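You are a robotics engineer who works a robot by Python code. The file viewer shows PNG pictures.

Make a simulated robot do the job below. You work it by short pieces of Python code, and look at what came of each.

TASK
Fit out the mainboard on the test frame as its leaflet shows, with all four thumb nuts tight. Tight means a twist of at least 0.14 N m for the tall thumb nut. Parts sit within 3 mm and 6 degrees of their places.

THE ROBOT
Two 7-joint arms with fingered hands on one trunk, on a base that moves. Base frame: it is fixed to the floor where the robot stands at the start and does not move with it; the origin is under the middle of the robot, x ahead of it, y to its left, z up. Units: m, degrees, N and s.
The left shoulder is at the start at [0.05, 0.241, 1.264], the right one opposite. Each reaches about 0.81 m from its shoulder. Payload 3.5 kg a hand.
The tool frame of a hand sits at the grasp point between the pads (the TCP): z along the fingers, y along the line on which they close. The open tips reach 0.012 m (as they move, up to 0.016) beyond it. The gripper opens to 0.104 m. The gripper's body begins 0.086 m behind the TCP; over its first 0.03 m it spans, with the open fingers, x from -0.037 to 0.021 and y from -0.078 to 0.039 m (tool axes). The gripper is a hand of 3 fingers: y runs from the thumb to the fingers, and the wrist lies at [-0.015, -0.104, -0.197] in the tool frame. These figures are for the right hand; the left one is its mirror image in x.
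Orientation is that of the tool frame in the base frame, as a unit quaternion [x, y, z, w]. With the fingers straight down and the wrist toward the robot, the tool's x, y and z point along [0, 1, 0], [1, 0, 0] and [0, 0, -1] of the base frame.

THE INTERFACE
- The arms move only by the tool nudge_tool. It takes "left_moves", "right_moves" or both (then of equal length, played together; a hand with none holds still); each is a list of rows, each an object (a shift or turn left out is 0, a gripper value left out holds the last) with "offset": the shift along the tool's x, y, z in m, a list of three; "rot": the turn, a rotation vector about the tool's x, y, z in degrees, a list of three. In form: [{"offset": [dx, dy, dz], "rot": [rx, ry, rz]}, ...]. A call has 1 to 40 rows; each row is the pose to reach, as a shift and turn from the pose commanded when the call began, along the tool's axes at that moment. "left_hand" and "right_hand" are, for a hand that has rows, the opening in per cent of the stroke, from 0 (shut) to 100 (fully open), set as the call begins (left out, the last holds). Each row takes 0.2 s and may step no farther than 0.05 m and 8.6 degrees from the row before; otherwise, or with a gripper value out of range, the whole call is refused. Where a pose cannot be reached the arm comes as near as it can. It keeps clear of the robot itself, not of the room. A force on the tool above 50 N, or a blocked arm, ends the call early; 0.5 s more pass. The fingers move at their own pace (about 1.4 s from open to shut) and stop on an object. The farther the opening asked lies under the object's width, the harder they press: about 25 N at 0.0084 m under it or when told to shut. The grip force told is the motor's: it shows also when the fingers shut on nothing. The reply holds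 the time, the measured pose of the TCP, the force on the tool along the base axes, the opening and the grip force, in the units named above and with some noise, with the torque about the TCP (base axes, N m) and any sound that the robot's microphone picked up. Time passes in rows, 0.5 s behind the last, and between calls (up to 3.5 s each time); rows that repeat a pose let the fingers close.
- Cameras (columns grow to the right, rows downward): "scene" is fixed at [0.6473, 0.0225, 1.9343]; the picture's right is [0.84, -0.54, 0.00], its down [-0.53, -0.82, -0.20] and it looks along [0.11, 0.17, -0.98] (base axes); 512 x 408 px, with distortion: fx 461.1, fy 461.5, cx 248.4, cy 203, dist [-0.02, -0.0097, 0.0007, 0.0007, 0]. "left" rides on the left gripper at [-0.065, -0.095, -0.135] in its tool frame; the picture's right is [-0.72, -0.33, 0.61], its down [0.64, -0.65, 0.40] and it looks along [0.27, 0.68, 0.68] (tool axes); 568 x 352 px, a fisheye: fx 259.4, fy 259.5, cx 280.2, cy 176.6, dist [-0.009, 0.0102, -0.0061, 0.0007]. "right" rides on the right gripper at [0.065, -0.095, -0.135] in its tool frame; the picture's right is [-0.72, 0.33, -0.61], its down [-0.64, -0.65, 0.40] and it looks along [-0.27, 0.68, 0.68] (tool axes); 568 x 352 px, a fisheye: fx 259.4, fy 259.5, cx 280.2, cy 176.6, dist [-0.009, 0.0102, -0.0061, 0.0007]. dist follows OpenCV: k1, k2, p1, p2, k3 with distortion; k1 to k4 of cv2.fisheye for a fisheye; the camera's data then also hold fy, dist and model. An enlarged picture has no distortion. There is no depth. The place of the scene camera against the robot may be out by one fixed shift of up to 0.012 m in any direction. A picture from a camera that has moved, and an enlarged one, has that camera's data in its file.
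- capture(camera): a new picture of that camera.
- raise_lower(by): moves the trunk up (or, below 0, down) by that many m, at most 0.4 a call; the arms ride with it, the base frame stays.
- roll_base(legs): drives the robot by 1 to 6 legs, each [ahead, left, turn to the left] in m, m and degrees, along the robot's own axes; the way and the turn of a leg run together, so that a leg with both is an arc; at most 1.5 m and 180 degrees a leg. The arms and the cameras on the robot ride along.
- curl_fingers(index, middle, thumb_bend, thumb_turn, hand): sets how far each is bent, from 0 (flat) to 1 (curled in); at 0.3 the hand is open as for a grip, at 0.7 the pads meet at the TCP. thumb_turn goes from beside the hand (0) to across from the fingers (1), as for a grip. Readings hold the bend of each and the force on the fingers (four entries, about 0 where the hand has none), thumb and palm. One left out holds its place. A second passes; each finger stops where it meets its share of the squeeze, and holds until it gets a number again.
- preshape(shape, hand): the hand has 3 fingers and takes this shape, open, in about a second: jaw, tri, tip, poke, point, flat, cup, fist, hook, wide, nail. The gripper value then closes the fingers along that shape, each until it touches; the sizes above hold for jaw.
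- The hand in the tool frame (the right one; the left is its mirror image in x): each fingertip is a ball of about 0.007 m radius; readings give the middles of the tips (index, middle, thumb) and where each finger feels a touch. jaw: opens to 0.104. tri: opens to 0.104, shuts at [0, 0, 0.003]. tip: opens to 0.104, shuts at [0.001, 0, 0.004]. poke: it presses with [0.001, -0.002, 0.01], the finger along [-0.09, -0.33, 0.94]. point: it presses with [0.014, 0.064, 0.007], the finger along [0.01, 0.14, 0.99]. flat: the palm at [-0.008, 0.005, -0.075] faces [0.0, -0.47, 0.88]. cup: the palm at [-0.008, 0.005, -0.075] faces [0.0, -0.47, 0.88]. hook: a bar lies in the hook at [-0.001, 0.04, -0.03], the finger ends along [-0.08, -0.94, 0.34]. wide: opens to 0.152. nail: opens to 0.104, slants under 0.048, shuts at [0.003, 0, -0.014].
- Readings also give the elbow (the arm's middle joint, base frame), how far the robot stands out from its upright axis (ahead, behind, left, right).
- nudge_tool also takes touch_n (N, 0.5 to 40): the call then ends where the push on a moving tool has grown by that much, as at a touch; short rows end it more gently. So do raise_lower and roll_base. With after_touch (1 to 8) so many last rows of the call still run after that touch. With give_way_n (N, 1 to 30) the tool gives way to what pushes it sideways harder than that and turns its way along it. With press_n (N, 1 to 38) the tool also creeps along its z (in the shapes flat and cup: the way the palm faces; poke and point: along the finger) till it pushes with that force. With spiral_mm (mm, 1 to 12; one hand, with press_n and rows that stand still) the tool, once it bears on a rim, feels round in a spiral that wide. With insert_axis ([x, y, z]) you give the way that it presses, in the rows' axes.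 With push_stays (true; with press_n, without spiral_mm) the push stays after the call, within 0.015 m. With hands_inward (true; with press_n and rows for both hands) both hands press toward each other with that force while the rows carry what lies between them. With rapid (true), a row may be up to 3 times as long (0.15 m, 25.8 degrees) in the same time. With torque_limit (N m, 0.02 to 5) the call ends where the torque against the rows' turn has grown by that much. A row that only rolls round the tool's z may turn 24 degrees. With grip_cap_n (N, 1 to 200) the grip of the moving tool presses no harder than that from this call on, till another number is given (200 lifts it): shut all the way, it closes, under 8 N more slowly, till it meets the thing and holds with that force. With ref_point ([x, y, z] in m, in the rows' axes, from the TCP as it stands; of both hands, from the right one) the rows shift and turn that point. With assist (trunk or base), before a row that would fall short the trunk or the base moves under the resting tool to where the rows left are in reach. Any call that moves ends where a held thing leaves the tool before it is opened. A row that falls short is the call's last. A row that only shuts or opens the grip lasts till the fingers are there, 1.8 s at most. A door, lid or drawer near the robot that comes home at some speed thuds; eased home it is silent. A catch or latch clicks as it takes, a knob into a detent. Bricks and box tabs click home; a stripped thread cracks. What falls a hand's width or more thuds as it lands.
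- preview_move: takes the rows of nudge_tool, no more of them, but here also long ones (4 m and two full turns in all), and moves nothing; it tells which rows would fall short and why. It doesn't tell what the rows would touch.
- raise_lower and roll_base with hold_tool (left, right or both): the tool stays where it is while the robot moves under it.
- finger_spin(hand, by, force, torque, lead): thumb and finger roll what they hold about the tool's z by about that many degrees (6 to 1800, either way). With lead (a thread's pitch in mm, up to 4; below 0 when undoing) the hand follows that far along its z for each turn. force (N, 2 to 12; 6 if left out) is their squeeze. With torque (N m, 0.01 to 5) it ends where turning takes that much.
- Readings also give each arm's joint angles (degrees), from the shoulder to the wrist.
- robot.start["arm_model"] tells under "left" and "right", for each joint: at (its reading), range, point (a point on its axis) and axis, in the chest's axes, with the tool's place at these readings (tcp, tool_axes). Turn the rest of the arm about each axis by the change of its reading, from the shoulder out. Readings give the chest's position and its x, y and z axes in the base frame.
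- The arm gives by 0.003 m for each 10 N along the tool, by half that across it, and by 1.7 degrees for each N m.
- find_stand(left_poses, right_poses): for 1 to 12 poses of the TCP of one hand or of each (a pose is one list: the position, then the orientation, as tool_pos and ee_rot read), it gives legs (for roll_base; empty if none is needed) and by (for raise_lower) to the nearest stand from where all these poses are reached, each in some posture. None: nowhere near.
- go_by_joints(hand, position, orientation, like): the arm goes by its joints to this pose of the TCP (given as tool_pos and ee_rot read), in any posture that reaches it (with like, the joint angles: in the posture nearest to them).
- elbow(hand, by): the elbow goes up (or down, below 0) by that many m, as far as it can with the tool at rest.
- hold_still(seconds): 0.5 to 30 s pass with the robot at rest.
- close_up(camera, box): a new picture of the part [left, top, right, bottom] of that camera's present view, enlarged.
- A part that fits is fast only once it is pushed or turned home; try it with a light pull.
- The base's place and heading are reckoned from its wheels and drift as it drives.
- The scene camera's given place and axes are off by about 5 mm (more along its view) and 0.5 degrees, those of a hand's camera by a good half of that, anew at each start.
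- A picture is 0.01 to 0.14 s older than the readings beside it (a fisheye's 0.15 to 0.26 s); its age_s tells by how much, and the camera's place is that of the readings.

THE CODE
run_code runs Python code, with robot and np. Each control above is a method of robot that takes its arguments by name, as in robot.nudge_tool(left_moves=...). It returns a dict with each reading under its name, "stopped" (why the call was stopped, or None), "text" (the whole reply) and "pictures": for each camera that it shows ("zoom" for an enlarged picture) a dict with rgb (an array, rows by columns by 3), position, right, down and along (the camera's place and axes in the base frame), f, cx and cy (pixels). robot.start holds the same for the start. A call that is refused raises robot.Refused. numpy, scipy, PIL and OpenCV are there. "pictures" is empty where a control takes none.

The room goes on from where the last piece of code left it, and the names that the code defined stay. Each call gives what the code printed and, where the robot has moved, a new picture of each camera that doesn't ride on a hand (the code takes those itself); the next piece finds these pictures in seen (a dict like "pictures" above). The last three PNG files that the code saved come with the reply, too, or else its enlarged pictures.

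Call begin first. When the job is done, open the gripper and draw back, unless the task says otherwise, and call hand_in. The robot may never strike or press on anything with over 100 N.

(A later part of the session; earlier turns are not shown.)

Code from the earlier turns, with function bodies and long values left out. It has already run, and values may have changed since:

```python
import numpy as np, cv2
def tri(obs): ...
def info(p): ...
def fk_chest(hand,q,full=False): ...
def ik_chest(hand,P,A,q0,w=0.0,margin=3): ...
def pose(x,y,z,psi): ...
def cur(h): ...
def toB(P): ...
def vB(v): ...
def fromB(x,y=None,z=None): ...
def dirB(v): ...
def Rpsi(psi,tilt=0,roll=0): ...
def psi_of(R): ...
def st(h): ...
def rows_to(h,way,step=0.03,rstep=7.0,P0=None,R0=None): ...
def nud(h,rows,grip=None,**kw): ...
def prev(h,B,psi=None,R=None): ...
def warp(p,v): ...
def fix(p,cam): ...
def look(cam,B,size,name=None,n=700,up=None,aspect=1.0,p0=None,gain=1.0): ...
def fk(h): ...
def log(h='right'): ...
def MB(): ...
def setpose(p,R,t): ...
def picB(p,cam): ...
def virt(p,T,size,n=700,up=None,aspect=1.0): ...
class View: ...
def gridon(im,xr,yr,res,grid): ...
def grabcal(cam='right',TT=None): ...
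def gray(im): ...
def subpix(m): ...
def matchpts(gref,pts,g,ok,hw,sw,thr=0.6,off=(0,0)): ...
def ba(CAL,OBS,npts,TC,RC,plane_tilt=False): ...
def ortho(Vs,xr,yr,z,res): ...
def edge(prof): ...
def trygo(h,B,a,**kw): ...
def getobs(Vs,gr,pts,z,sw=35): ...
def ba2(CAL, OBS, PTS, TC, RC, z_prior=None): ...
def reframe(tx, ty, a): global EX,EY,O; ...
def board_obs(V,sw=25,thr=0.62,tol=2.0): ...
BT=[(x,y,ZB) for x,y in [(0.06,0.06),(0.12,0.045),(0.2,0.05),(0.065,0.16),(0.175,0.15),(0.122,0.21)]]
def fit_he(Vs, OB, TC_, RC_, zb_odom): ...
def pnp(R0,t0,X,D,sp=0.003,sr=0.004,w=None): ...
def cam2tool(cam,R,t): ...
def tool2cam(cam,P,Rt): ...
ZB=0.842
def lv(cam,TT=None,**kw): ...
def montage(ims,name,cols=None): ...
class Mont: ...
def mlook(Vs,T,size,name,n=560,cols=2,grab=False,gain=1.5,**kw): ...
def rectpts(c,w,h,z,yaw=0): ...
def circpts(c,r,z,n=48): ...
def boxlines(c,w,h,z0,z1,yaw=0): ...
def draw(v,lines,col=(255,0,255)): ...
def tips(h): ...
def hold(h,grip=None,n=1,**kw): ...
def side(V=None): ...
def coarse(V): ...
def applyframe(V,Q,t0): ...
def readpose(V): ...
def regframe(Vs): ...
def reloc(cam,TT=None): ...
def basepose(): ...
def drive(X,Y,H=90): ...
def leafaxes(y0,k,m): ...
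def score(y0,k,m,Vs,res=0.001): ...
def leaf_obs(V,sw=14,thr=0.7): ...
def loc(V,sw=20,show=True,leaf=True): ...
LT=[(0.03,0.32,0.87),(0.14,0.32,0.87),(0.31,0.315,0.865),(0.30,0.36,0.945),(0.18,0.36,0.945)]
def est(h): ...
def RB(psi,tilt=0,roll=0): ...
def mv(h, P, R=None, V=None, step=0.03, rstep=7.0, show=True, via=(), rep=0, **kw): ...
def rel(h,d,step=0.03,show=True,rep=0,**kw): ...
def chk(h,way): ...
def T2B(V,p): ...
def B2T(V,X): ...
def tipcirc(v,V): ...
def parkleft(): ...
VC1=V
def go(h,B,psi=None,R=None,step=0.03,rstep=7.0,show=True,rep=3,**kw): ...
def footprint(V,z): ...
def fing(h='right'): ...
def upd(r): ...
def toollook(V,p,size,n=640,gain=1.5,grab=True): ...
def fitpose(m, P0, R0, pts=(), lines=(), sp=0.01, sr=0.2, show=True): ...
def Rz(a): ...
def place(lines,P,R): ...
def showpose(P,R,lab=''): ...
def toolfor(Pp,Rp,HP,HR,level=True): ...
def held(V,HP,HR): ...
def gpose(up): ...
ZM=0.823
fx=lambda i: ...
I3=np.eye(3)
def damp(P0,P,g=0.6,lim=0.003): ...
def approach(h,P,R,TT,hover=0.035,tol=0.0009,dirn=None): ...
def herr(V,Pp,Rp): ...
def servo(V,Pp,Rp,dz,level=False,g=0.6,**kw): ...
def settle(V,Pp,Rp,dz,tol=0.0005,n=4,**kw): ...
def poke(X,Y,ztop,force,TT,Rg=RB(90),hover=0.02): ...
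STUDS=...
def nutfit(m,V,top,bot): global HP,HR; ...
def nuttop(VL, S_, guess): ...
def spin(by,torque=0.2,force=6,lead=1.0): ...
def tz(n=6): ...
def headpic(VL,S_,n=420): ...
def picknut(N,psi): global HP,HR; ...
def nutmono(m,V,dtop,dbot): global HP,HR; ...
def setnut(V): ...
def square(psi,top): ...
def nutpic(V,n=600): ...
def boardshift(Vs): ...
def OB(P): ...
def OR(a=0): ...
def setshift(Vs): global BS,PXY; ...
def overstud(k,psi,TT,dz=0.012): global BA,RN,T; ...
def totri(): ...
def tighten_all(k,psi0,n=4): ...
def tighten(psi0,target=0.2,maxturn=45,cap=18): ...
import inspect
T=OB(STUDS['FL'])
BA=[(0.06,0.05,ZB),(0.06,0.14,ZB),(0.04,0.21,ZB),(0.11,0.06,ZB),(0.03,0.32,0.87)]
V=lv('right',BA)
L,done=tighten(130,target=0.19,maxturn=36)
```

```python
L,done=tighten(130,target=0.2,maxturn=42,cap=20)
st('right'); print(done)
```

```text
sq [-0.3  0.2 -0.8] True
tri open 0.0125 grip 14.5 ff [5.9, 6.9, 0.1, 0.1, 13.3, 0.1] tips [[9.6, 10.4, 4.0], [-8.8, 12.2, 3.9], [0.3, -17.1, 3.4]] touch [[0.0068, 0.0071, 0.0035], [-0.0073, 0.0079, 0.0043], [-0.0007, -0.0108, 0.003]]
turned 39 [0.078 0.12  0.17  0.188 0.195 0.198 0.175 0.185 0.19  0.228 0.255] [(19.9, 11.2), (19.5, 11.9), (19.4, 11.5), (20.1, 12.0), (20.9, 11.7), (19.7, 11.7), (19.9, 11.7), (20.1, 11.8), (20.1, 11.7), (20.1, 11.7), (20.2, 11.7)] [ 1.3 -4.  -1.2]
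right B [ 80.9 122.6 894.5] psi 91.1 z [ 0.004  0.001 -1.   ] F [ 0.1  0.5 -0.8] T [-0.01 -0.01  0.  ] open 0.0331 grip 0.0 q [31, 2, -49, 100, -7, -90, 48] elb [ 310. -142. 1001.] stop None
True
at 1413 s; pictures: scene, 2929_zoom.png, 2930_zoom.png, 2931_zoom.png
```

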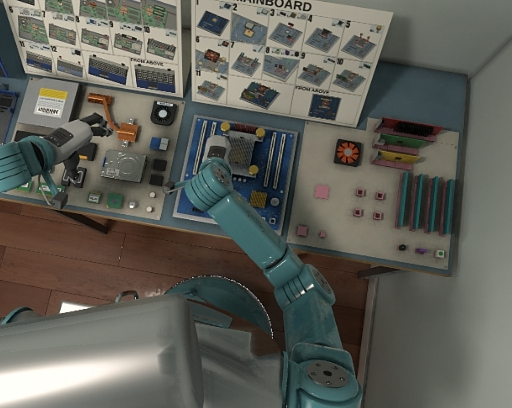

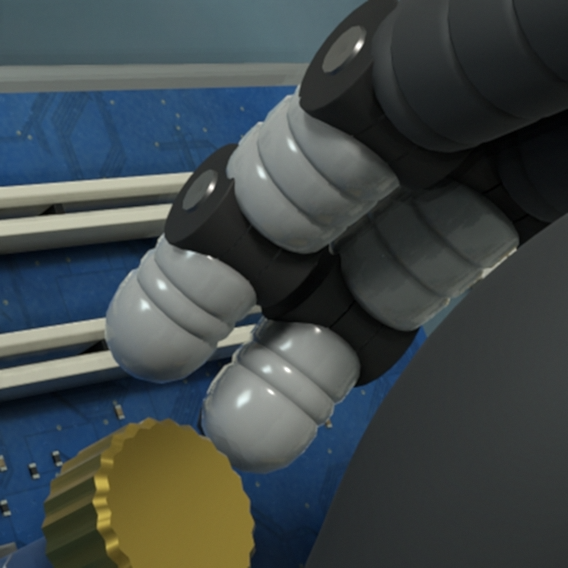

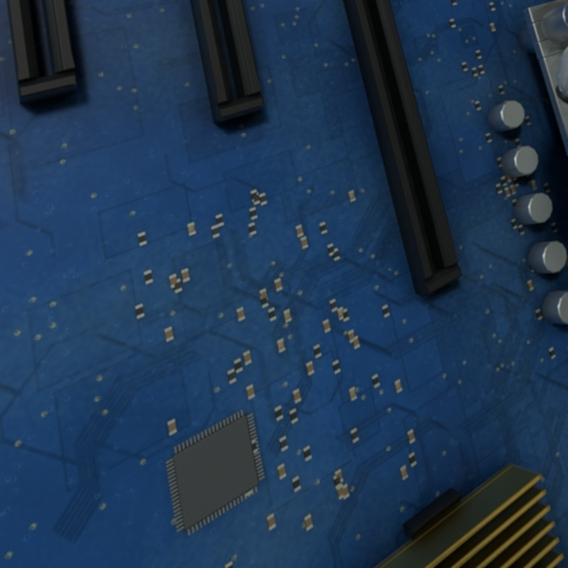

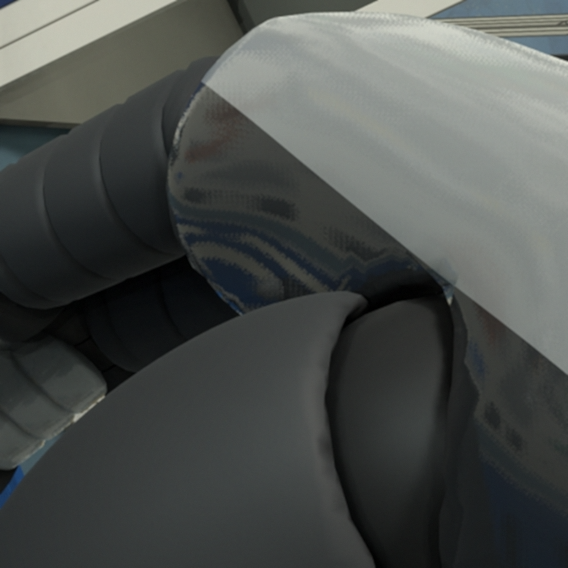

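```python
rel('right',(0,0,0.06))
upd(robot.preshape(shape='jaw',hand='right'))
go('right',(0.16,0.16,1.0),psi=90)
V=lv('right',BT+LT); V6=V
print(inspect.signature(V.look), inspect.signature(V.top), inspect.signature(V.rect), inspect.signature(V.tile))
V.look(np.array([0.122,0.167,ZB+0.03]),0.18,'a.png')
import glob,os
print(sorted(glob.glob('*.png'),key=os.path.getmtime)[-5:], os.getcwd())
print([f for f in glob.glob('*.png') if 'zoom' not in f and 'scene' not in f][:200])
```

```text
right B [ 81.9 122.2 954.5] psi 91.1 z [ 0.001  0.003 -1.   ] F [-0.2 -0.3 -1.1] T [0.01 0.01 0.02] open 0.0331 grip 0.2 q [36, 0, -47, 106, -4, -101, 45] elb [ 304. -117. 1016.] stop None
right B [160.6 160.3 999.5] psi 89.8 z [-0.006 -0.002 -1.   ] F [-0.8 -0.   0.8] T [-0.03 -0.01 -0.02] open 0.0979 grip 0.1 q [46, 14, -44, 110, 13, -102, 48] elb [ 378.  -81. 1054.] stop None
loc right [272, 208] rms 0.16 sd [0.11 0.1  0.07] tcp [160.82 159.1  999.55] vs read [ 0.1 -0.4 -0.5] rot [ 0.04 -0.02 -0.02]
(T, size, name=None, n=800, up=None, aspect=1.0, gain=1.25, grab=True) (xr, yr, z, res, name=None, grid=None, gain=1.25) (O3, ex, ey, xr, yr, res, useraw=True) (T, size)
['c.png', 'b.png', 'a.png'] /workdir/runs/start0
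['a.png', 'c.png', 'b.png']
at 1426 s; pictures: scene, a.png
```

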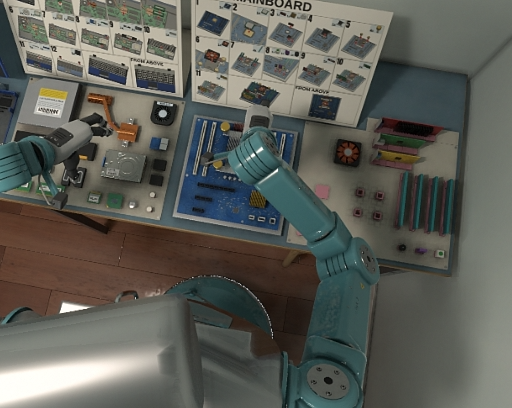

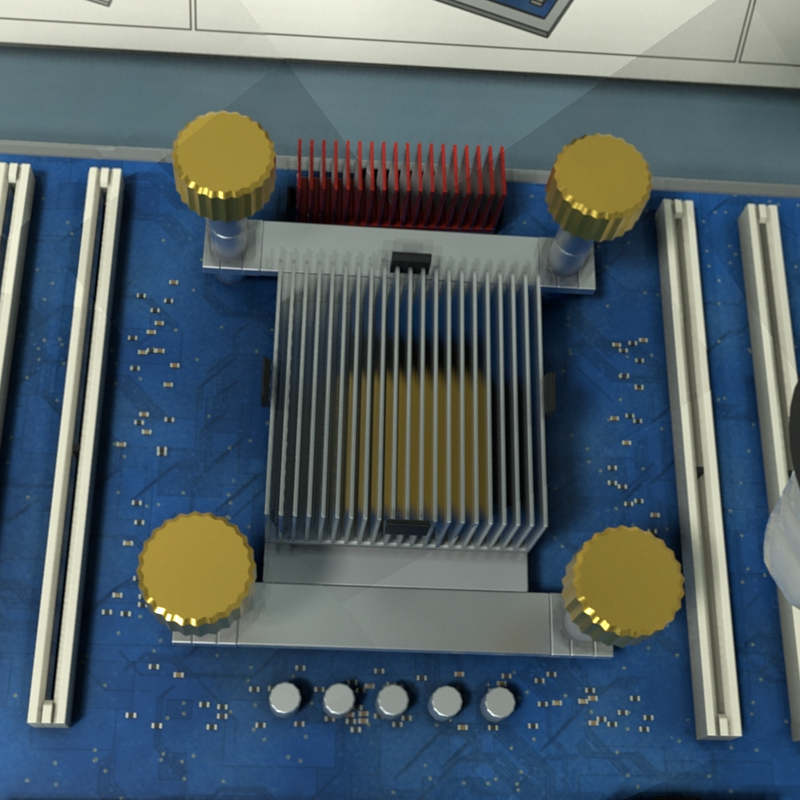

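```python
go('right',(0.24,0.17,1.06),psi=90)
V=lv('right',BT+LT); V7=V
def LP(X,z): return np.array([X,0.295+0.575*(z-0.83),z])
for X in (0.03,0.11,0.19,0.27,0.35):
    for z in (0.86,0.93,1.0):
        try: V.tile(LP(X,z),0.12)
        except Exception as e: print(X,z,e)
ey=np.array([0,0.575,1]); ey/=np.linalg.norm(ey)
im=V.rect(LP(0,0.83),np.array([1.,0,0]),ey,(-0.02,0.40),(0,0.24),0.00028)
print(type(im), getattr(im,'shape',None))
from PIL import Image
Image.fromarray(np.clip(im,0,255).astype(np.uint8)).save('a.png')
```

```text
right B [ 239.2  167.7 1060.3] psi 89.9 z [ 0.002  0.001 -1.   ] F [ 0.1 -0.6 -0.4] T [ 0.04 -0.   -0.01] open 0.0979 grip 0.1 q [50, 23, -33, 115, 25, -108, 41] elb [ 425.  -72. 1082.] stop None
loc right [336, 338] rms 0.15 sd [0.1  0.13 0.08] tcp [ 239.04  167.26 1061.62] vs read [-0.1  0.   1.1] rot [ 0.05 -0.05  0.04]
<class 'tuple'> None
Traceback (most recent call last):
  File "code120", line 12, in <module>
    Image.fromarray(np.clip(im,0,255).astype(np.uint8)).save('a.png')
                    ~~~~~~~^^^^^^^^^^
ValueError: setting an array element with a sequence. The requested array has an inhomogeneous shape after 3 dimensions. The detected shape was (2, 858, 1500) + inhomogeneous part.
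at 1445 s; pictures: scene, 3034_zoom.png, 3035_zoom.png, 3036_zoom.png
```

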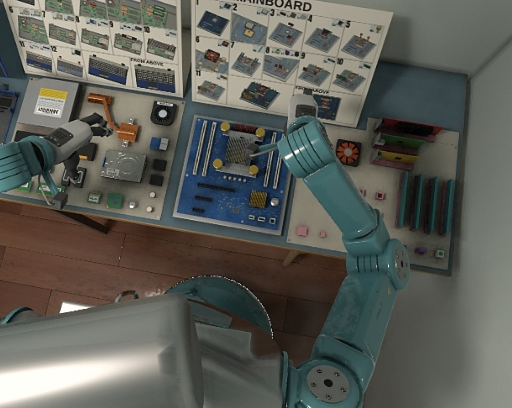

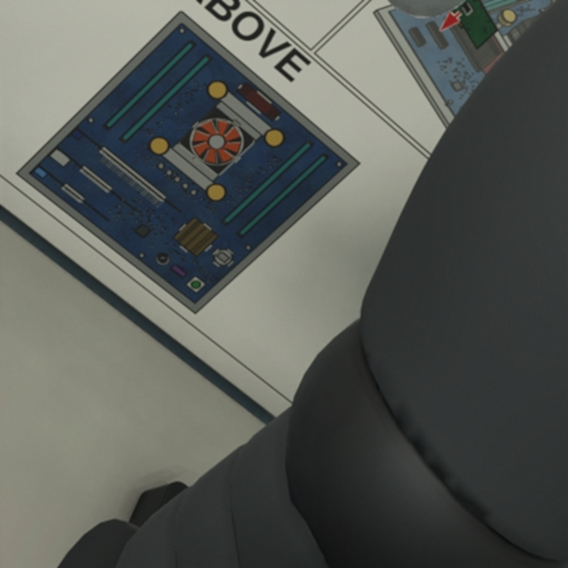

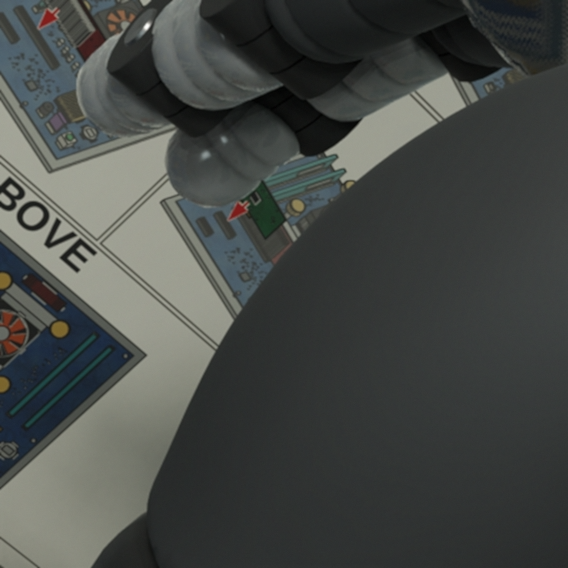

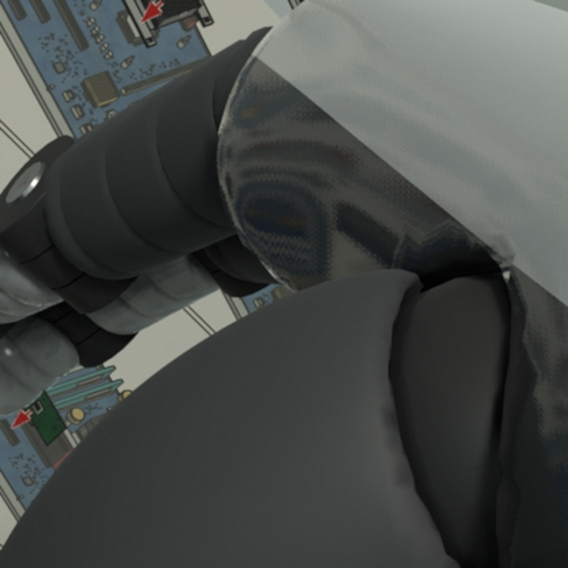

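```python
Image.fromarray(np.clip(im[0]*1.25,0,255).astype(np.uint8)[::-1]).save('a.png')
V.look(LP(0.30,0.865),0.09,'b.png')
V.look(LP(0.03,0.93),0.09,'c.png')
```

```text
at 1449 s; pictures: a.png, b.png, c.png
```

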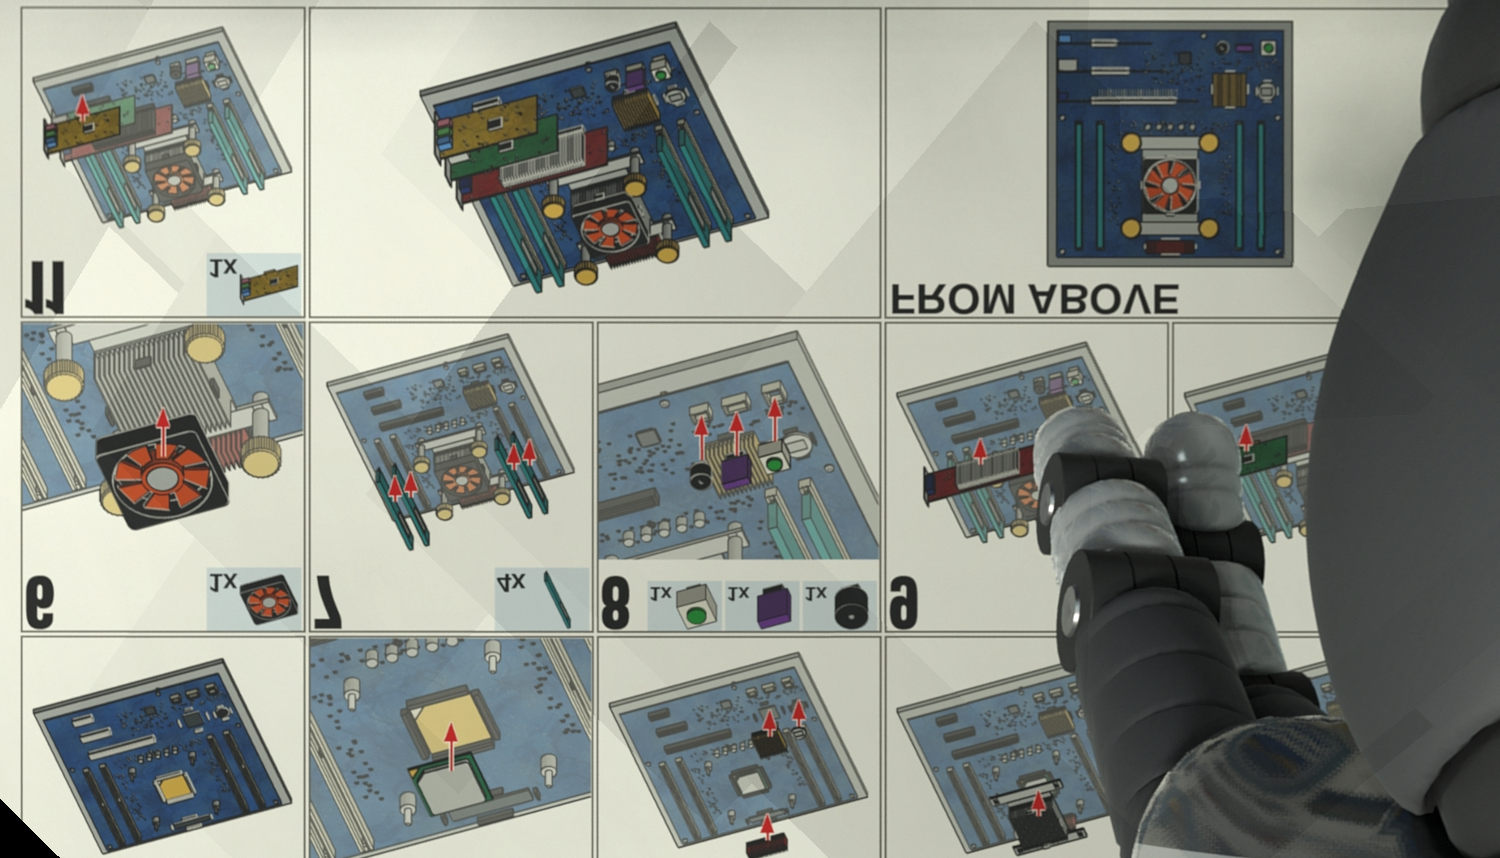

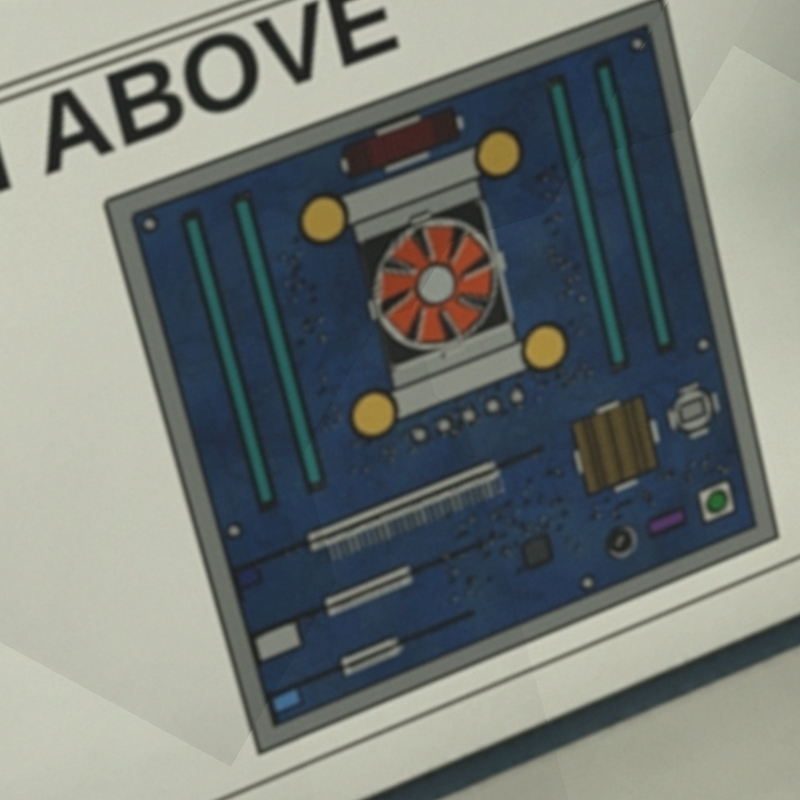

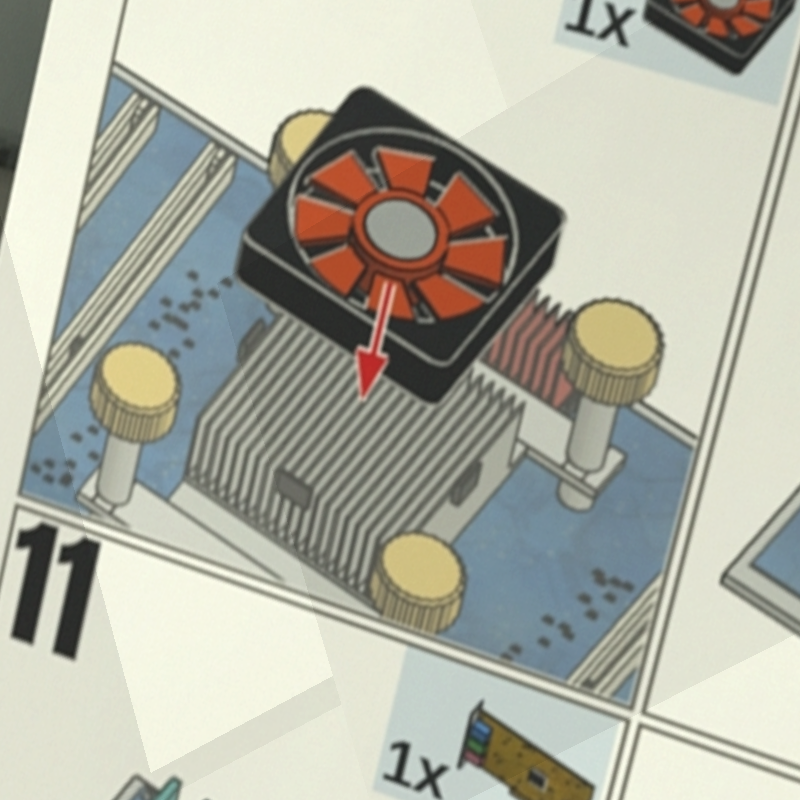

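```python
TM=[BT[1],(0.2,0.03,ZB),(0.18,0.17,ZB),(0.22,0.1,ZB),LT[1],LT[2],LT[3]]
hold('right',76,n=1)
go('right',(0.385,0.2,0.93),psi=90)
V=lv('right',TM); VF=V
v=V.look(np.array([0.3846,0.2214,0.836]),0.11,'a.png')
print(type(v), [a for a in dir(v) if not a.startswith('_')])
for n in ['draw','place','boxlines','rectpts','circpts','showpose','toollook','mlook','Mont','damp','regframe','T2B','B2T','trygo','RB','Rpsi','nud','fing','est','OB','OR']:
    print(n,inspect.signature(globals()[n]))
fing()
```

```text
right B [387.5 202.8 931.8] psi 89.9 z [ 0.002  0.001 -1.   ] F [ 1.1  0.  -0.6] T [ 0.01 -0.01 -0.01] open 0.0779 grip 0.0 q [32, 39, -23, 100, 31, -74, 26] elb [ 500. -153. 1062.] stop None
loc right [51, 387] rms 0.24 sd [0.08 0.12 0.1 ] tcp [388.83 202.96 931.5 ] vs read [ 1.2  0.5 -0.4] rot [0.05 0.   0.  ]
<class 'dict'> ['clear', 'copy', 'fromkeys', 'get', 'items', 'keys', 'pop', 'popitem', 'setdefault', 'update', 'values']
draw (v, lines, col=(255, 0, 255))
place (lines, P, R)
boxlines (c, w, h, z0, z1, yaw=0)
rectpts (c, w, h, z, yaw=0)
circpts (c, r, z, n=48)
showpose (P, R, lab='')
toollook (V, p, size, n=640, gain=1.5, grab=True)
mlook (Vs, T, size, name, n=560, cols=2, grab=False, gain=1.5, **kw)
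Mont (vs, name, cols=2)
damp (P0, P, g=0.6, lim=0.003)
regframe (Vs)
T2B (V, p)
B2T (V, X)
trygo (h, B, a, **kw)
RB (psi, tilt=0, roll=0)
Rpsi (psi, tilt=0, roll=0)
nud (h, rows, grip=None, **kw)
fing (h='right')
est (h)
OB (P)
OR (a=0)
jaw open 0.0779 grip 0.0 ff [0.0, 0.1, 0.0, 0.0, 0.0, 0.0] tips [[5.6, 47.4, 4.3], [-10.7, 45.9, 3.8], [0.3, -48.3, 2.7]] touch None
at 1454 s; pictures: scene, a.png
```

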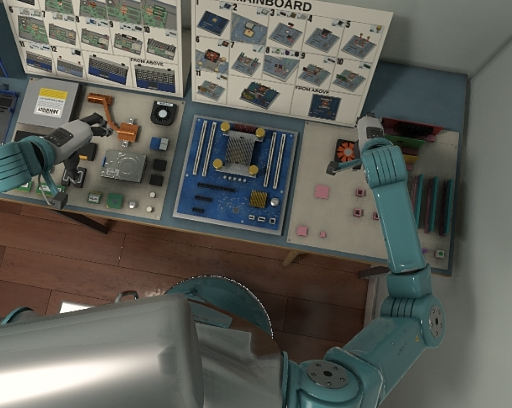

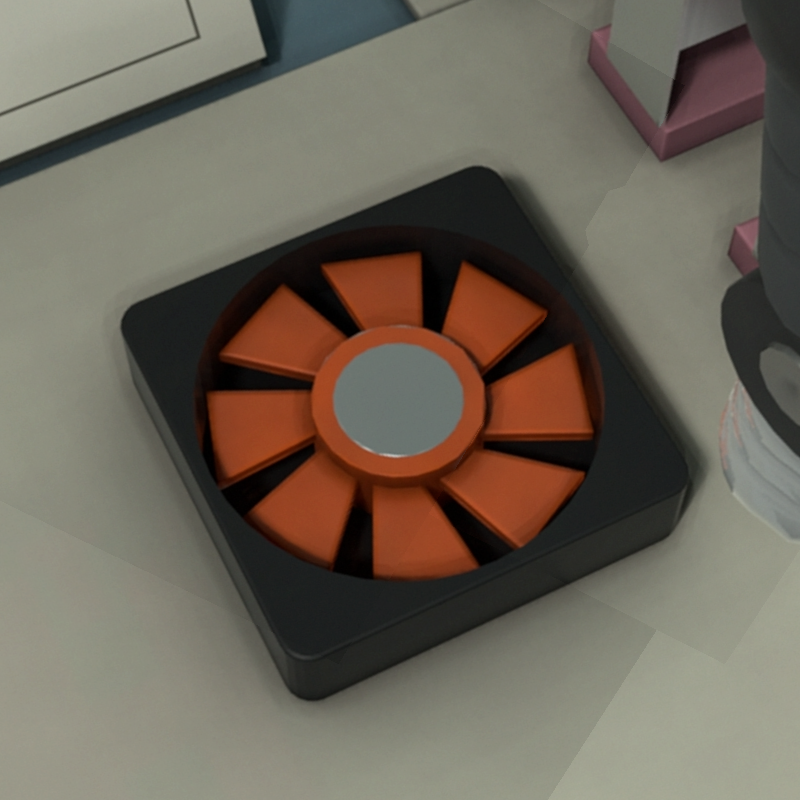

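```python
print({k:(getattr(x,'shape',x)) for k,x in v.items()})
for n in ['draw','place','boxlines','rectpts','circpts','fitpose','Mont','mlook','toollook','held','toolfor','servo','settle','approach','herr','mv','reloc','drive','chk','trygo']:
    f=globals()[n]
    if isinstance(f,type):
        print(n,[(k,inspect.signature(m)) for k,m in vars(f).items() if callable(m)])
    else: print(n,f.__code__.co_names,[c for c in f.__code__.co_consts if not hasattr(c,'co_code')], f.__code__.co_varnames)
```

```text
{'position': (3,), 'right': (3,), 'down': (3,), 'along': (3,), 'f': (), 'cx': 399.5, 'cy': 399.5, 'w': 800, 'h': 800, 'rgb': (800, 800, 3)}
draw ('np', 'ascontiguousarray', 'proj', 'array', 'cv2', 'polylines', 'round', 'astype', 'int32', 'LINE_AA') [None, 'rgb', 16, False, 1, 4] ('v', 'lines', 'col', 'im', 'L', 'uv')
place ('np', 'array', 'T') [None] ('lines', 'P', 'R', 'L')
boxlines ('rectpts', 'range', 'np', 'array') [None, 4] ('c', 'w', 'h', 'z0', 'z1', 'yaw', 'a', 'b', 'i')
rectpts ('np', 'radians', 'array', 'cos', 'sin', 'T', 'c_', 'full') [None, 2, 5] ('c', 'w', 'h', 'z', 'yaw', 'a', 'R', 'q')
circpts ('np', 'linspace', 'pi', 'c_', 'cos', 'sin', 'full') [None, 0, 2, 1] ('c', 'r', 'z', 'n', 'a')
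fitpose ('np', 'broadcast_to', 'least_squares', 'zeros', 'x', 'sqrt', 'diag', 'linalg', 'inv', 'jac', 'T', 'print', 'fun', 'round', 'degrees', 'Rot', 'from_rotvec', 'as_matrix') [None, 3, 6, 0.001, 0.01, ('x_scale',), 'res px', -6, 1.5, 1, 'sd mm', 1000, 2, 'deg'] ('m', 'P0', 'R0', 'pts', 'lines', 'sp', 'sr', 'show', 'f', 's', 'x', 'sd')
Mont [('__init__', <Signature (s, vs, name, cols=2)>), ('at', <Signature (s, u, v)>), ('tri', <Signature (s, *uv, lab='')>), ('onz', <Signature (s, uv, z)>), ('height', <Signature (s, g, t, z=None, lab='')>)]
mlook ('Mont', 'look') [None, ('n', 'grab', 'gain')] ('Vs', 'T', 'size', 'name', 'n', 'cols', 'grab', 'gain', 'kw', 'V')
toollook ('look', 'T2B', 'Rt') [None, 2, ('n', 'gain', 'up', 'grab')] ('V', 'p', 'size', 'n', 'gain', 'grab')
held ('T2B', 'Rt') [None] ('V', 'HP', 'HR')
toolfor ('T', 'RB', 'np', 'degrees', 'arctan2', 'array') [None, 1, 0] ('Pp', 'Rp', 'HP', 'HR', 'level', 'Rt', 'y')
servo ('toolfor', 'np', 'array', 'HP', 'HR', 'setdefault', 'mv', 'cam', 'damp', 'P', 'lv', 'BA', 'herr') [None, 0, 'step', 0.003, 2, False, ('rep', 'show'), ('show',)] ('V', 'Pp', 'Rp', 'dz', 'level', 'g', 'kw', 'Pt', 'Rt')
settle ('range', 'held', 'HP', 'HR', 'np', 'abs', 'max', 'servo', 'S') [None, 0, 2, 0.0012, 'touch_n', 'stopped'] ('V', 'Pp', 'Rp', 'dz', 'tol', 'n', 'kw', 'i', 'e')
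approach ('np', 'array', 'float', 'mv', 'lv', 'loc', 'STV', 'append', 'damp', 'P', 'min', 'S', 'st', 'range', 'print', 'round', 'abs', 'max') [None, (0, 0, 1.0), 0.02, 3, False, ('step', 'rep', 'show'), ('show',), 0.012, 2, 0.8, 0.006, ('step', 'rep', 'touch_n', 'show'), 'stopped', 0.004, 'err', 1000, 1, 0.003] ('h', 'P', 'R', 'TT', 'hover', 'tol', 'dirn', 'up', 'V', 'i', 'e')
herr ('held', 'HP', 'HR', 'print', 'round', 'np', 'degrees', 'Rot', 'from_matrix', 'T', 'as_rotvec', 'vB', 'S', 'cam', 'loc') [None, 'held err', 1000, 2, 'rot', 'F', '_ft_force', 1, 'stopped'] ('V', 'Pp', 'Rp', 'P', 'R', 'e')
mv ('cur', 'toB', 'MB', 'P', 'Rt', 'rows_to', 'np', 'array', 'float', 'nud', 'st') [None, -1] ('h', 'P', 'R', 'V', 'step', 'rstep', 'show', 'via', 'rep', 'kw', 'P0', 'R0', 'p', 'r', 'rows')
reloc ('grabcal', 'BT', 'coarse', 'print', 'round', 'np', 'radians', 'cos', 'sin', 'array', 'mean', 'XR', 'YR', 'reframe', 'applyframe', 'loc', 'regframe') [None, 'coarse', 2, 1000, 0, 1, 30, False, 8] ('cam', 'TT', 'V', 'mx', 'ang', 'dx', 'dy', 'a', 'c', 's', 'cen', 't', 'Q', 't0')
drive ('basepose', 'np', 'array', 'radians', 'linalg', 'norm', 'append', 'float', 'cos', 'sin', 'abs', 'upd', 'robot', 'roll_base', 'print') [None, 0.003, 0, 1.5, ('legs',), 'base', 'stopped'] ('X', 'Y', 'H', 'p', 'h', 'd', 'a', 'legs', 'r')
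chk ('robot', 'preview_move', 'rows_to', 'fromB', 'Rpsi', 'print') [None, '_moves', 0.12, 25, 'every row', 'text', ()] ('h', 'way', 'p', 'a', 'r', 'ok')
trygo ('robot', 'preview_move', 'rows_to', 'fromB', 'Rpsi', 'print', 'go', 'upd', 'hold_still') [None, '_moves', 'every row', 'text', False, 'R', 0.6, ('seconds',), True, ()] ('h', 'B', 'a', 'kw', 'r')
at 1454 s; pictures: none, as the robot has not moved
```

```python
def ov(vs,lines,name,cols=2,col=(255,0,255),l2=None):
    out=[]
    for v in vs:
        w=dict(v); w['rgb']=v['rgb'].copy(); r=draw(w,lines,col)
        if isinstance(r,dict): w=r
        if l2 is not None:
            r=draw(w,l2,(0,255,255))
            if isinstance(r,dict): w=r
        out.append(w)
    return Mont(out,name,cols=min(cols,len(out)))
def rrect(w,h,r,z):
    p=[]
    for (cx,cy,a0) in [(w/2-r,h/2-r,0),(-w/2+r,h/2-r,90),(-w/2+r,-h/2+r,180),(w/2-r,-h/2+r,270)]:
        for a in np.radians(np.linspace(a0,a0+90,6)): p.append([cx+r*np.cos(a),cy+r*np.sin(a),z])
    return np.array(p+p[:1])
FAN=[rrect(0.06,0.06,0.004,0.015),rrect(0.06,0.06,0.004,0.0),circpts((0,0),0.0275,0.015)]
PF=np.array([0.3846,0.2214,ZM])
v2=VC1.look(PF+[0,0,0.012],0.11,grab=False)
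ov([v,v2],place(FAN,PF,I3),'a.png')
```

```text
at 1454 s; pictures: a.png
```

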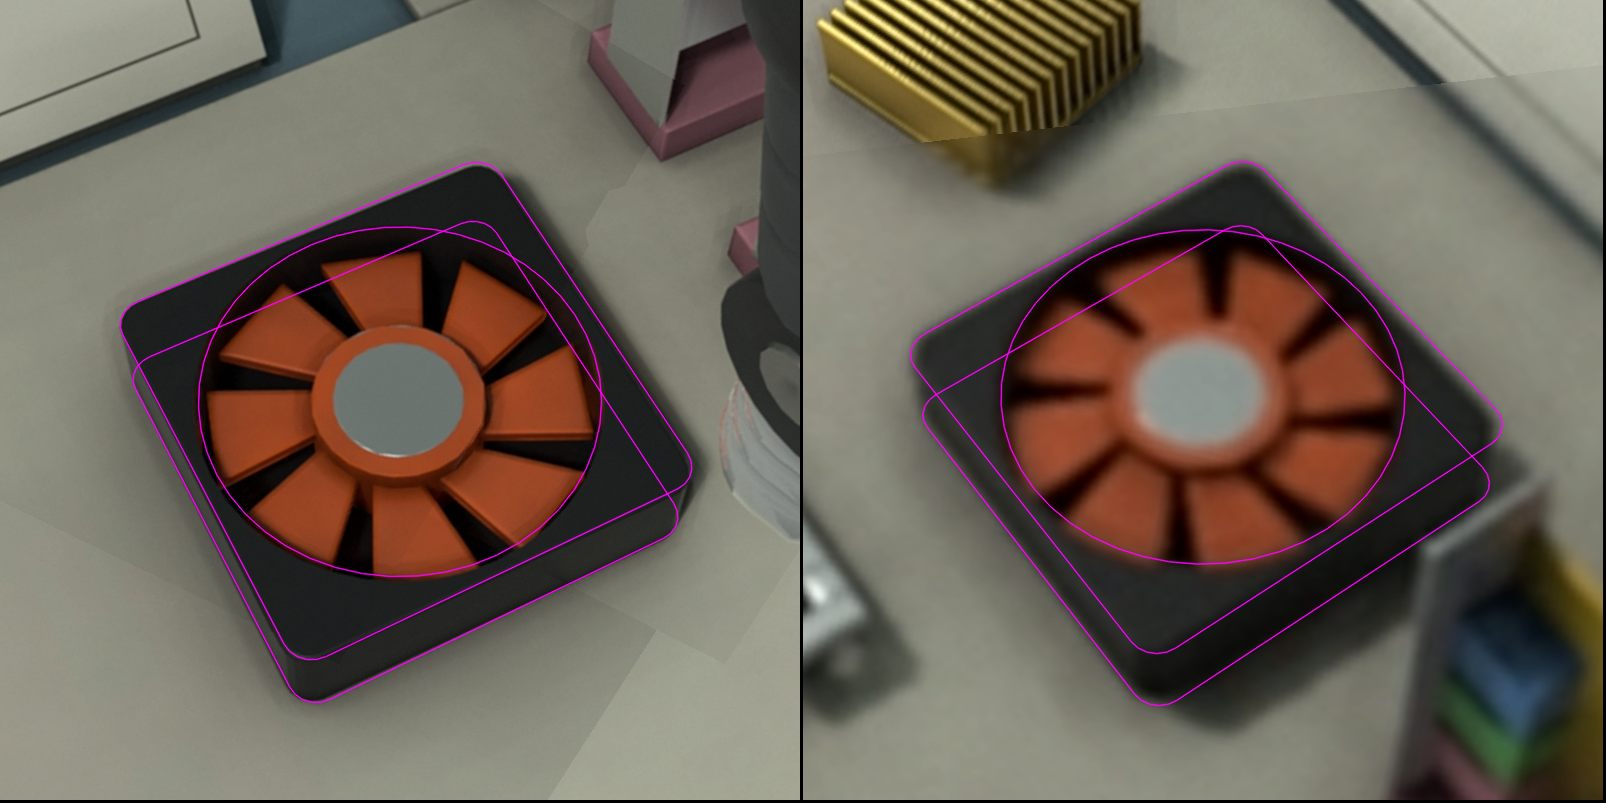

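```python
hold('right',72,n=1)
Rg=RB(90); Pg=np.array([PF[0]-0.0005,PF[1]+0.0006,0.8375])
V=approach('right',Pg,Rg,TM)
hold('right',0,n=6,grip_cap_n=14); fing(); st('right')
V=lv('right',TM)
v=V.look(PF+[0,0,0.012],0.11)
ov([v],place(FAN,PF,I3),'a.png')
```

```text
err [ 0.3 -1.6 -0.3] True None
err [ 0.2 -0.1 -0.4] True None
right B [383.1 221.7 837.8] psi 89.9 z [-0.001  0.008 -1.   ] F [-0.1  0.6  0. ] T [-0.01  0.01  0.01] open 0.0746 grip 0.1 q [30, 32, -27, 83, 25, -58, 22] elb [ 471. -156. 1040.] stop None
jaw open 0.0537 grip 14.5 ff [8.5, 5.1, 0.1, 0.1, 13.5, 0.0] tips [[6.2, 35.3, 3.5], [-11.7, 35.1, 4.4], [0.7, -34.2, 3.8]] touch [[0.0055, 0.0301, 0.0041], [-0.0101, 0.0307, 0.0041], [-0.0003, -0.0301, 0.0032]]
right B [383.1 221.7 837.8] psi 89.9 z [-0.     0.006 -1.   ] F [ 0.   0.4 -0.8] T [ 0.03 -0.03  0.02] open 0.0537 grip 14.5 q [30, 32, -27, 83, 25, -58, 22] elb [ 471. -156. 1040.] stop None
loc right [0, 59] rms 0.09 sd [0.41 0.24 0.38] tcp [384.15 221.79 837.09] vs read [ 0.1  1.1 -0.8] rot [ 0.    0.   -0.02]
at 1462 s; pictures: scene, a.png
```

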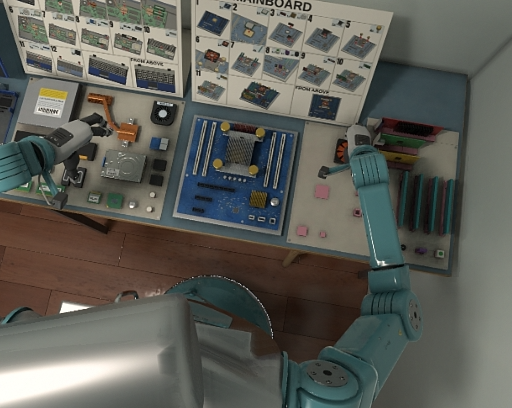

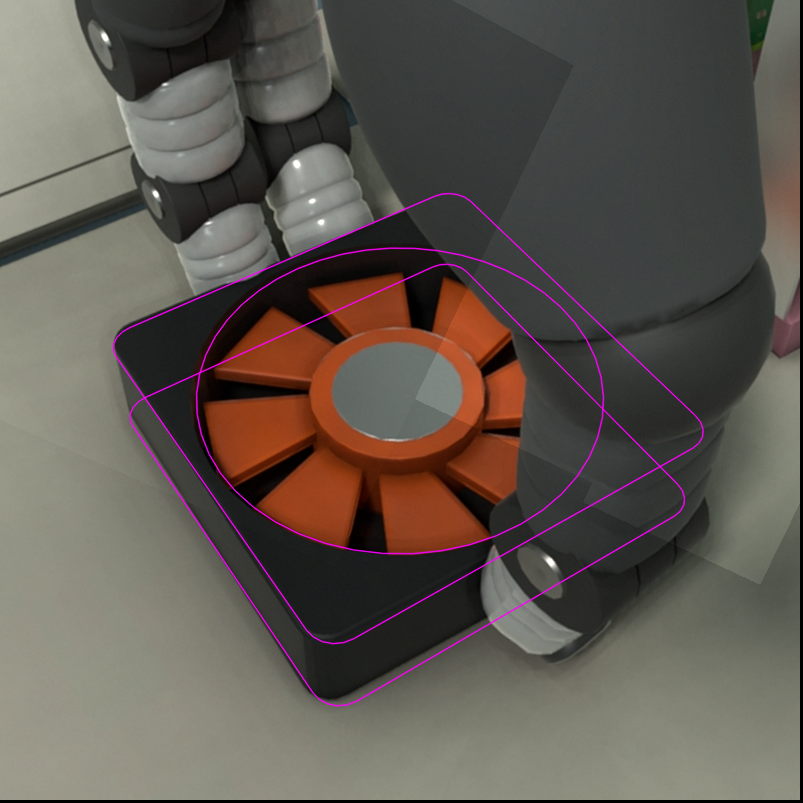

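```python
HP=B2T(V,PF); HR=V.Rt.T@I3
print(HP)
rel('right',(0,0,0.02),step=0.006,show=False)
rel('right',(0,-0.02,0.09),step=0.025)
PS=OB(np.array([0.1219,0.1674,ZB+0.0362])); RS=OR(0)
Pt,Rt=toolfor(PS+[0,0,0.05],RS,HP,HR)
mv('right',Pt,Rt,step=0.03,rep=3)
BA=[(0.06,0.05,ZB),(0.06,0.14,ZB),(0.04,0.21,ZB),(0.12,0.06,ZB),(0.03,0.32,0.87),(0.11,0.33,0.89)]
V=lv('right',BA); fing()
P,R=held(V,HP,HR)
v=V.look(P+[0,0,0.008],0.10,gain=1.8)
ov([v],place(FAN,P,R),'a.png'); m=Mont([v],'b.png',cols=1)
```

```text
[-0.0004 -0.0005  0.0141]
right B [382.6 201.6 945.9] psi 89.7 z [-0.001  0.008 -1.   ] F [ 0.5  0.  -0.2] T [-0.04  0.    0.  ] open 0.0537 grip 13.7 q [32, 39, -22, 102, 31, -77, 26] elb [ 502. -150. 1064.] stop None
right B [122.7 170.9 943.7] psi 89.8 z [ 0.003 -0.001 -1.   ] F [ 0.4 -0.6 -0.4] T [-0.02 -0.03 -0.01] open 0.0536 grip 13.7 q [43, 9, -48, 99, 7, -94, 50] elb [ 348.  -87. 1041.] stop None
loc right [224, 104] rms 0.23 sd [0.12 0.07 0.06] tcp [124.2  169.57 943.33] vs read [ 0.8 -0.8 -0.2] rot [ 0.04  0.05 -0.1 ]
jaw open 0.0536 grip 13.7 ff [8.3, 5.1, 0.0, 0.0, 13.5, 0.0] tips [[6.2, 35.3, 3.5], [-11.7, 35.1, 4.4], [0.7, -34.2, 3.8]] touch [[0.0059, 0.0307, 0.0038], [-0.0112, 0.0296, 0.0042], [0.0001, -0.0297, 0.0027]]
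at 1467 s; pictures: scene, a.png, b.png
```

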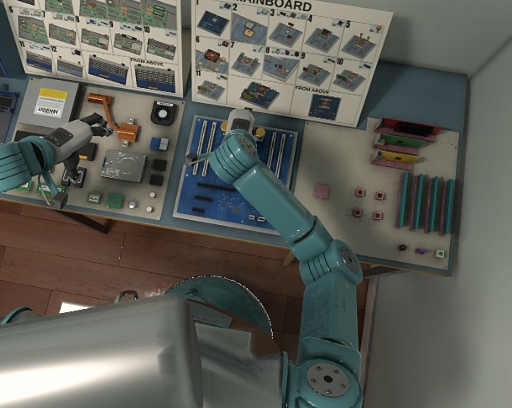

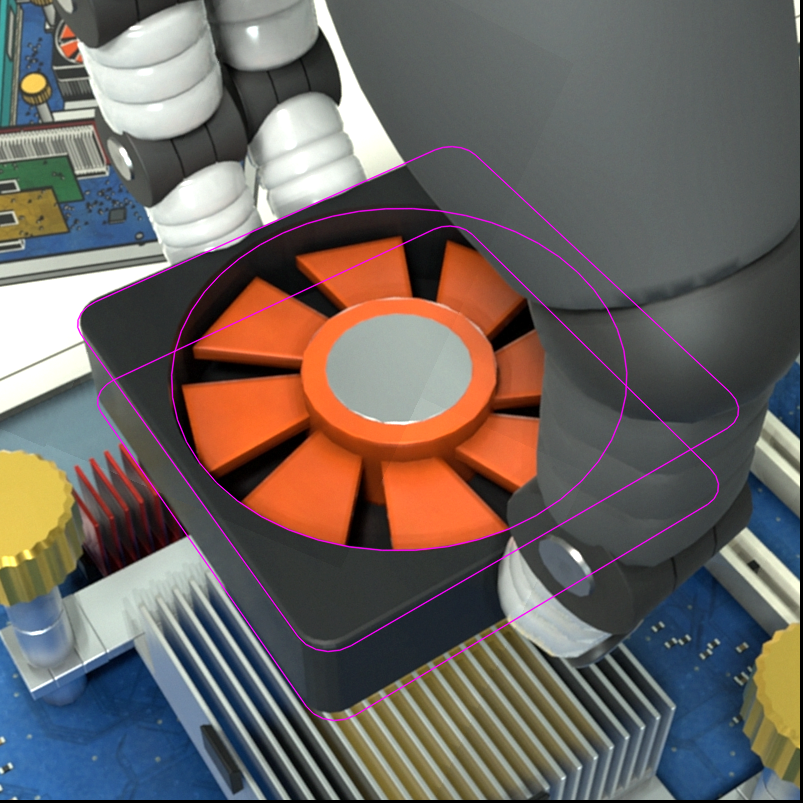

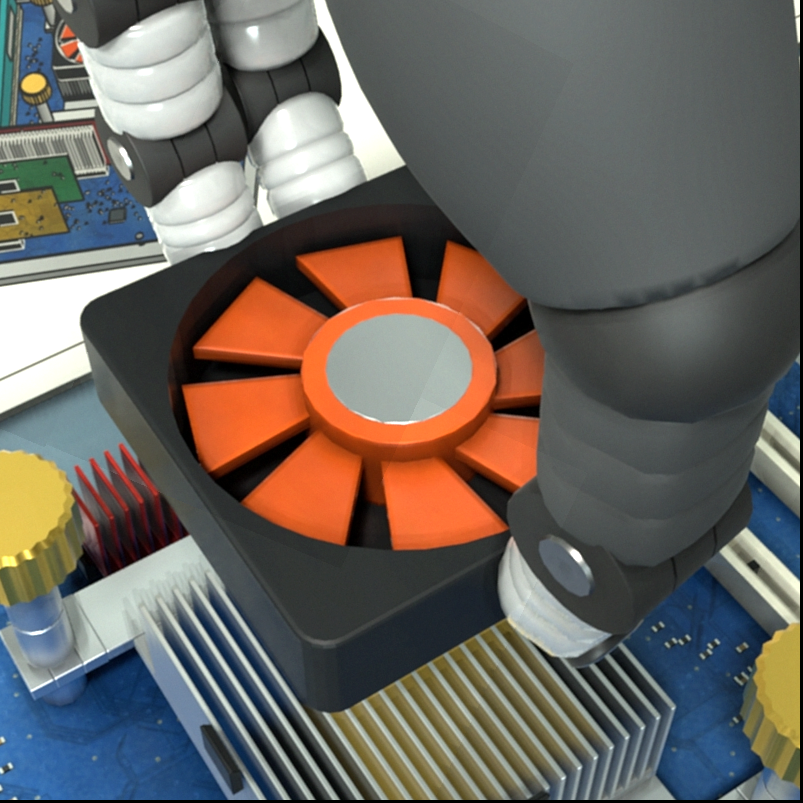

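```python
from scipy.optimize import least_squares
from scipy.spatial.transform import Rotation as Rot
def pj(v,X):
    d=np.atleast_2d(X)-v['position']; z=d@v['along']
    return np.c_[v['cx']+v['f']*(d@v['right'])/z, v['cy']+v['f']*(d@v['down'])/z]
def fit2(obs,P0,R0,sp=0.002,sr=0.03,sig=1.5):
    # obs: (view, uv, X) point ; (view, uv, polyline Nx3) on-curve
    sp=np.broadcast_to(sp,3); sr=np.broadcast_to(sr,3)
    def f(x):
        R=R0@Rot.from_rotvec(x[3:]).as_matrix(); P=P0+R0@x[:3]; r=[]
        for v,uv,X in obs:
            X=np.array(X,float); q=pj(v,np.atleast_2d(X)@R.T+P); uv=np.array(uv,float)
            if X.ndim==1: r+=list(q[0]-uv)
            else:
                a=q[:-1]; d=q[1:]-a; L=np.linalg.norm(d,axis=1); t=np.clip(((uv-a)*d).sum(1)/L**2,0,1)
                i=np.argmin(np.linalg.norm(a+t[:,None]*d-uv,axis=1)); w=uv-a[i]
                r.append((d[i,0]*w[1]-d[i,1]*w[0])/L[i])
        return np.r_[np.array(r)/sig,x[:3]/sp,x[3:]/sr]
    s=least_squares(f,np.zeros(6),x_scale=[.001]*3+[.01]*3); x=s.x
    sd=np.sqrt(np.diag(np.linalg.inv(s.jac.T@s.jac)))
    print('res',(s.fun[:-6]*sig).round(1),'\n dP(model) mm',(x[:3]*1000).round(2),'+-',(sd[:3]*1000).round(2),'dR',np.degrees(x[3:]).round(2),'+-',np.degrees(sd[3:]).round(2))
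    return P0+R0@x[:3],R0@Rot.from_rotvec(x[3:]).as_matrix()
top,bot=FAN[0],FAN[1]
obs=[(v,(120,286),top),(v,(390,171),top),(v,(380,617),top),(v,(480,561),top),(v,(380,690),bot),(v,(470,638),bot),(v,(160,492),bot),(v,(270,661),bot),(v,(83,322),top),(v,(328,712),bot),(v,(328,642),top),
 (v,(399,367),(0,0,0.013))]
P2,R2=fit2(obs,P,R,sp=0.002,sr=0.02)
ov([v],place(FAN,P2,R2),'a.png')
CL=[]
for a in (0,90,180,270): CL+=place(boxlines((0.0314,0),0.0025,0.009,0.0,0.003),np.zeros(3),Rz(a))
vs=[W.look(PS,0.09,grab=False,gain=1.5) for W in (V6,V7)]
ov(vs,place([rectpts((0,0),0.06,0.06,0)],PS,RS),'b.png',l2=place(CL,PS,RS))
```

```text
res [-1.2 -0.3  1.2 -0.5  0.6 -0.7  1.1  1.8 -1.1 -1.2  0.2 -0.6  2.2] 
 dP(model) mm [0.22 0.23 0.2 ] +- [0.19 0.41 0.53] dR [-0.66 -0.02 -1.58] +- [0.36 0.52 0.34]
at 1467 s; pictures: a.png, b.png
```

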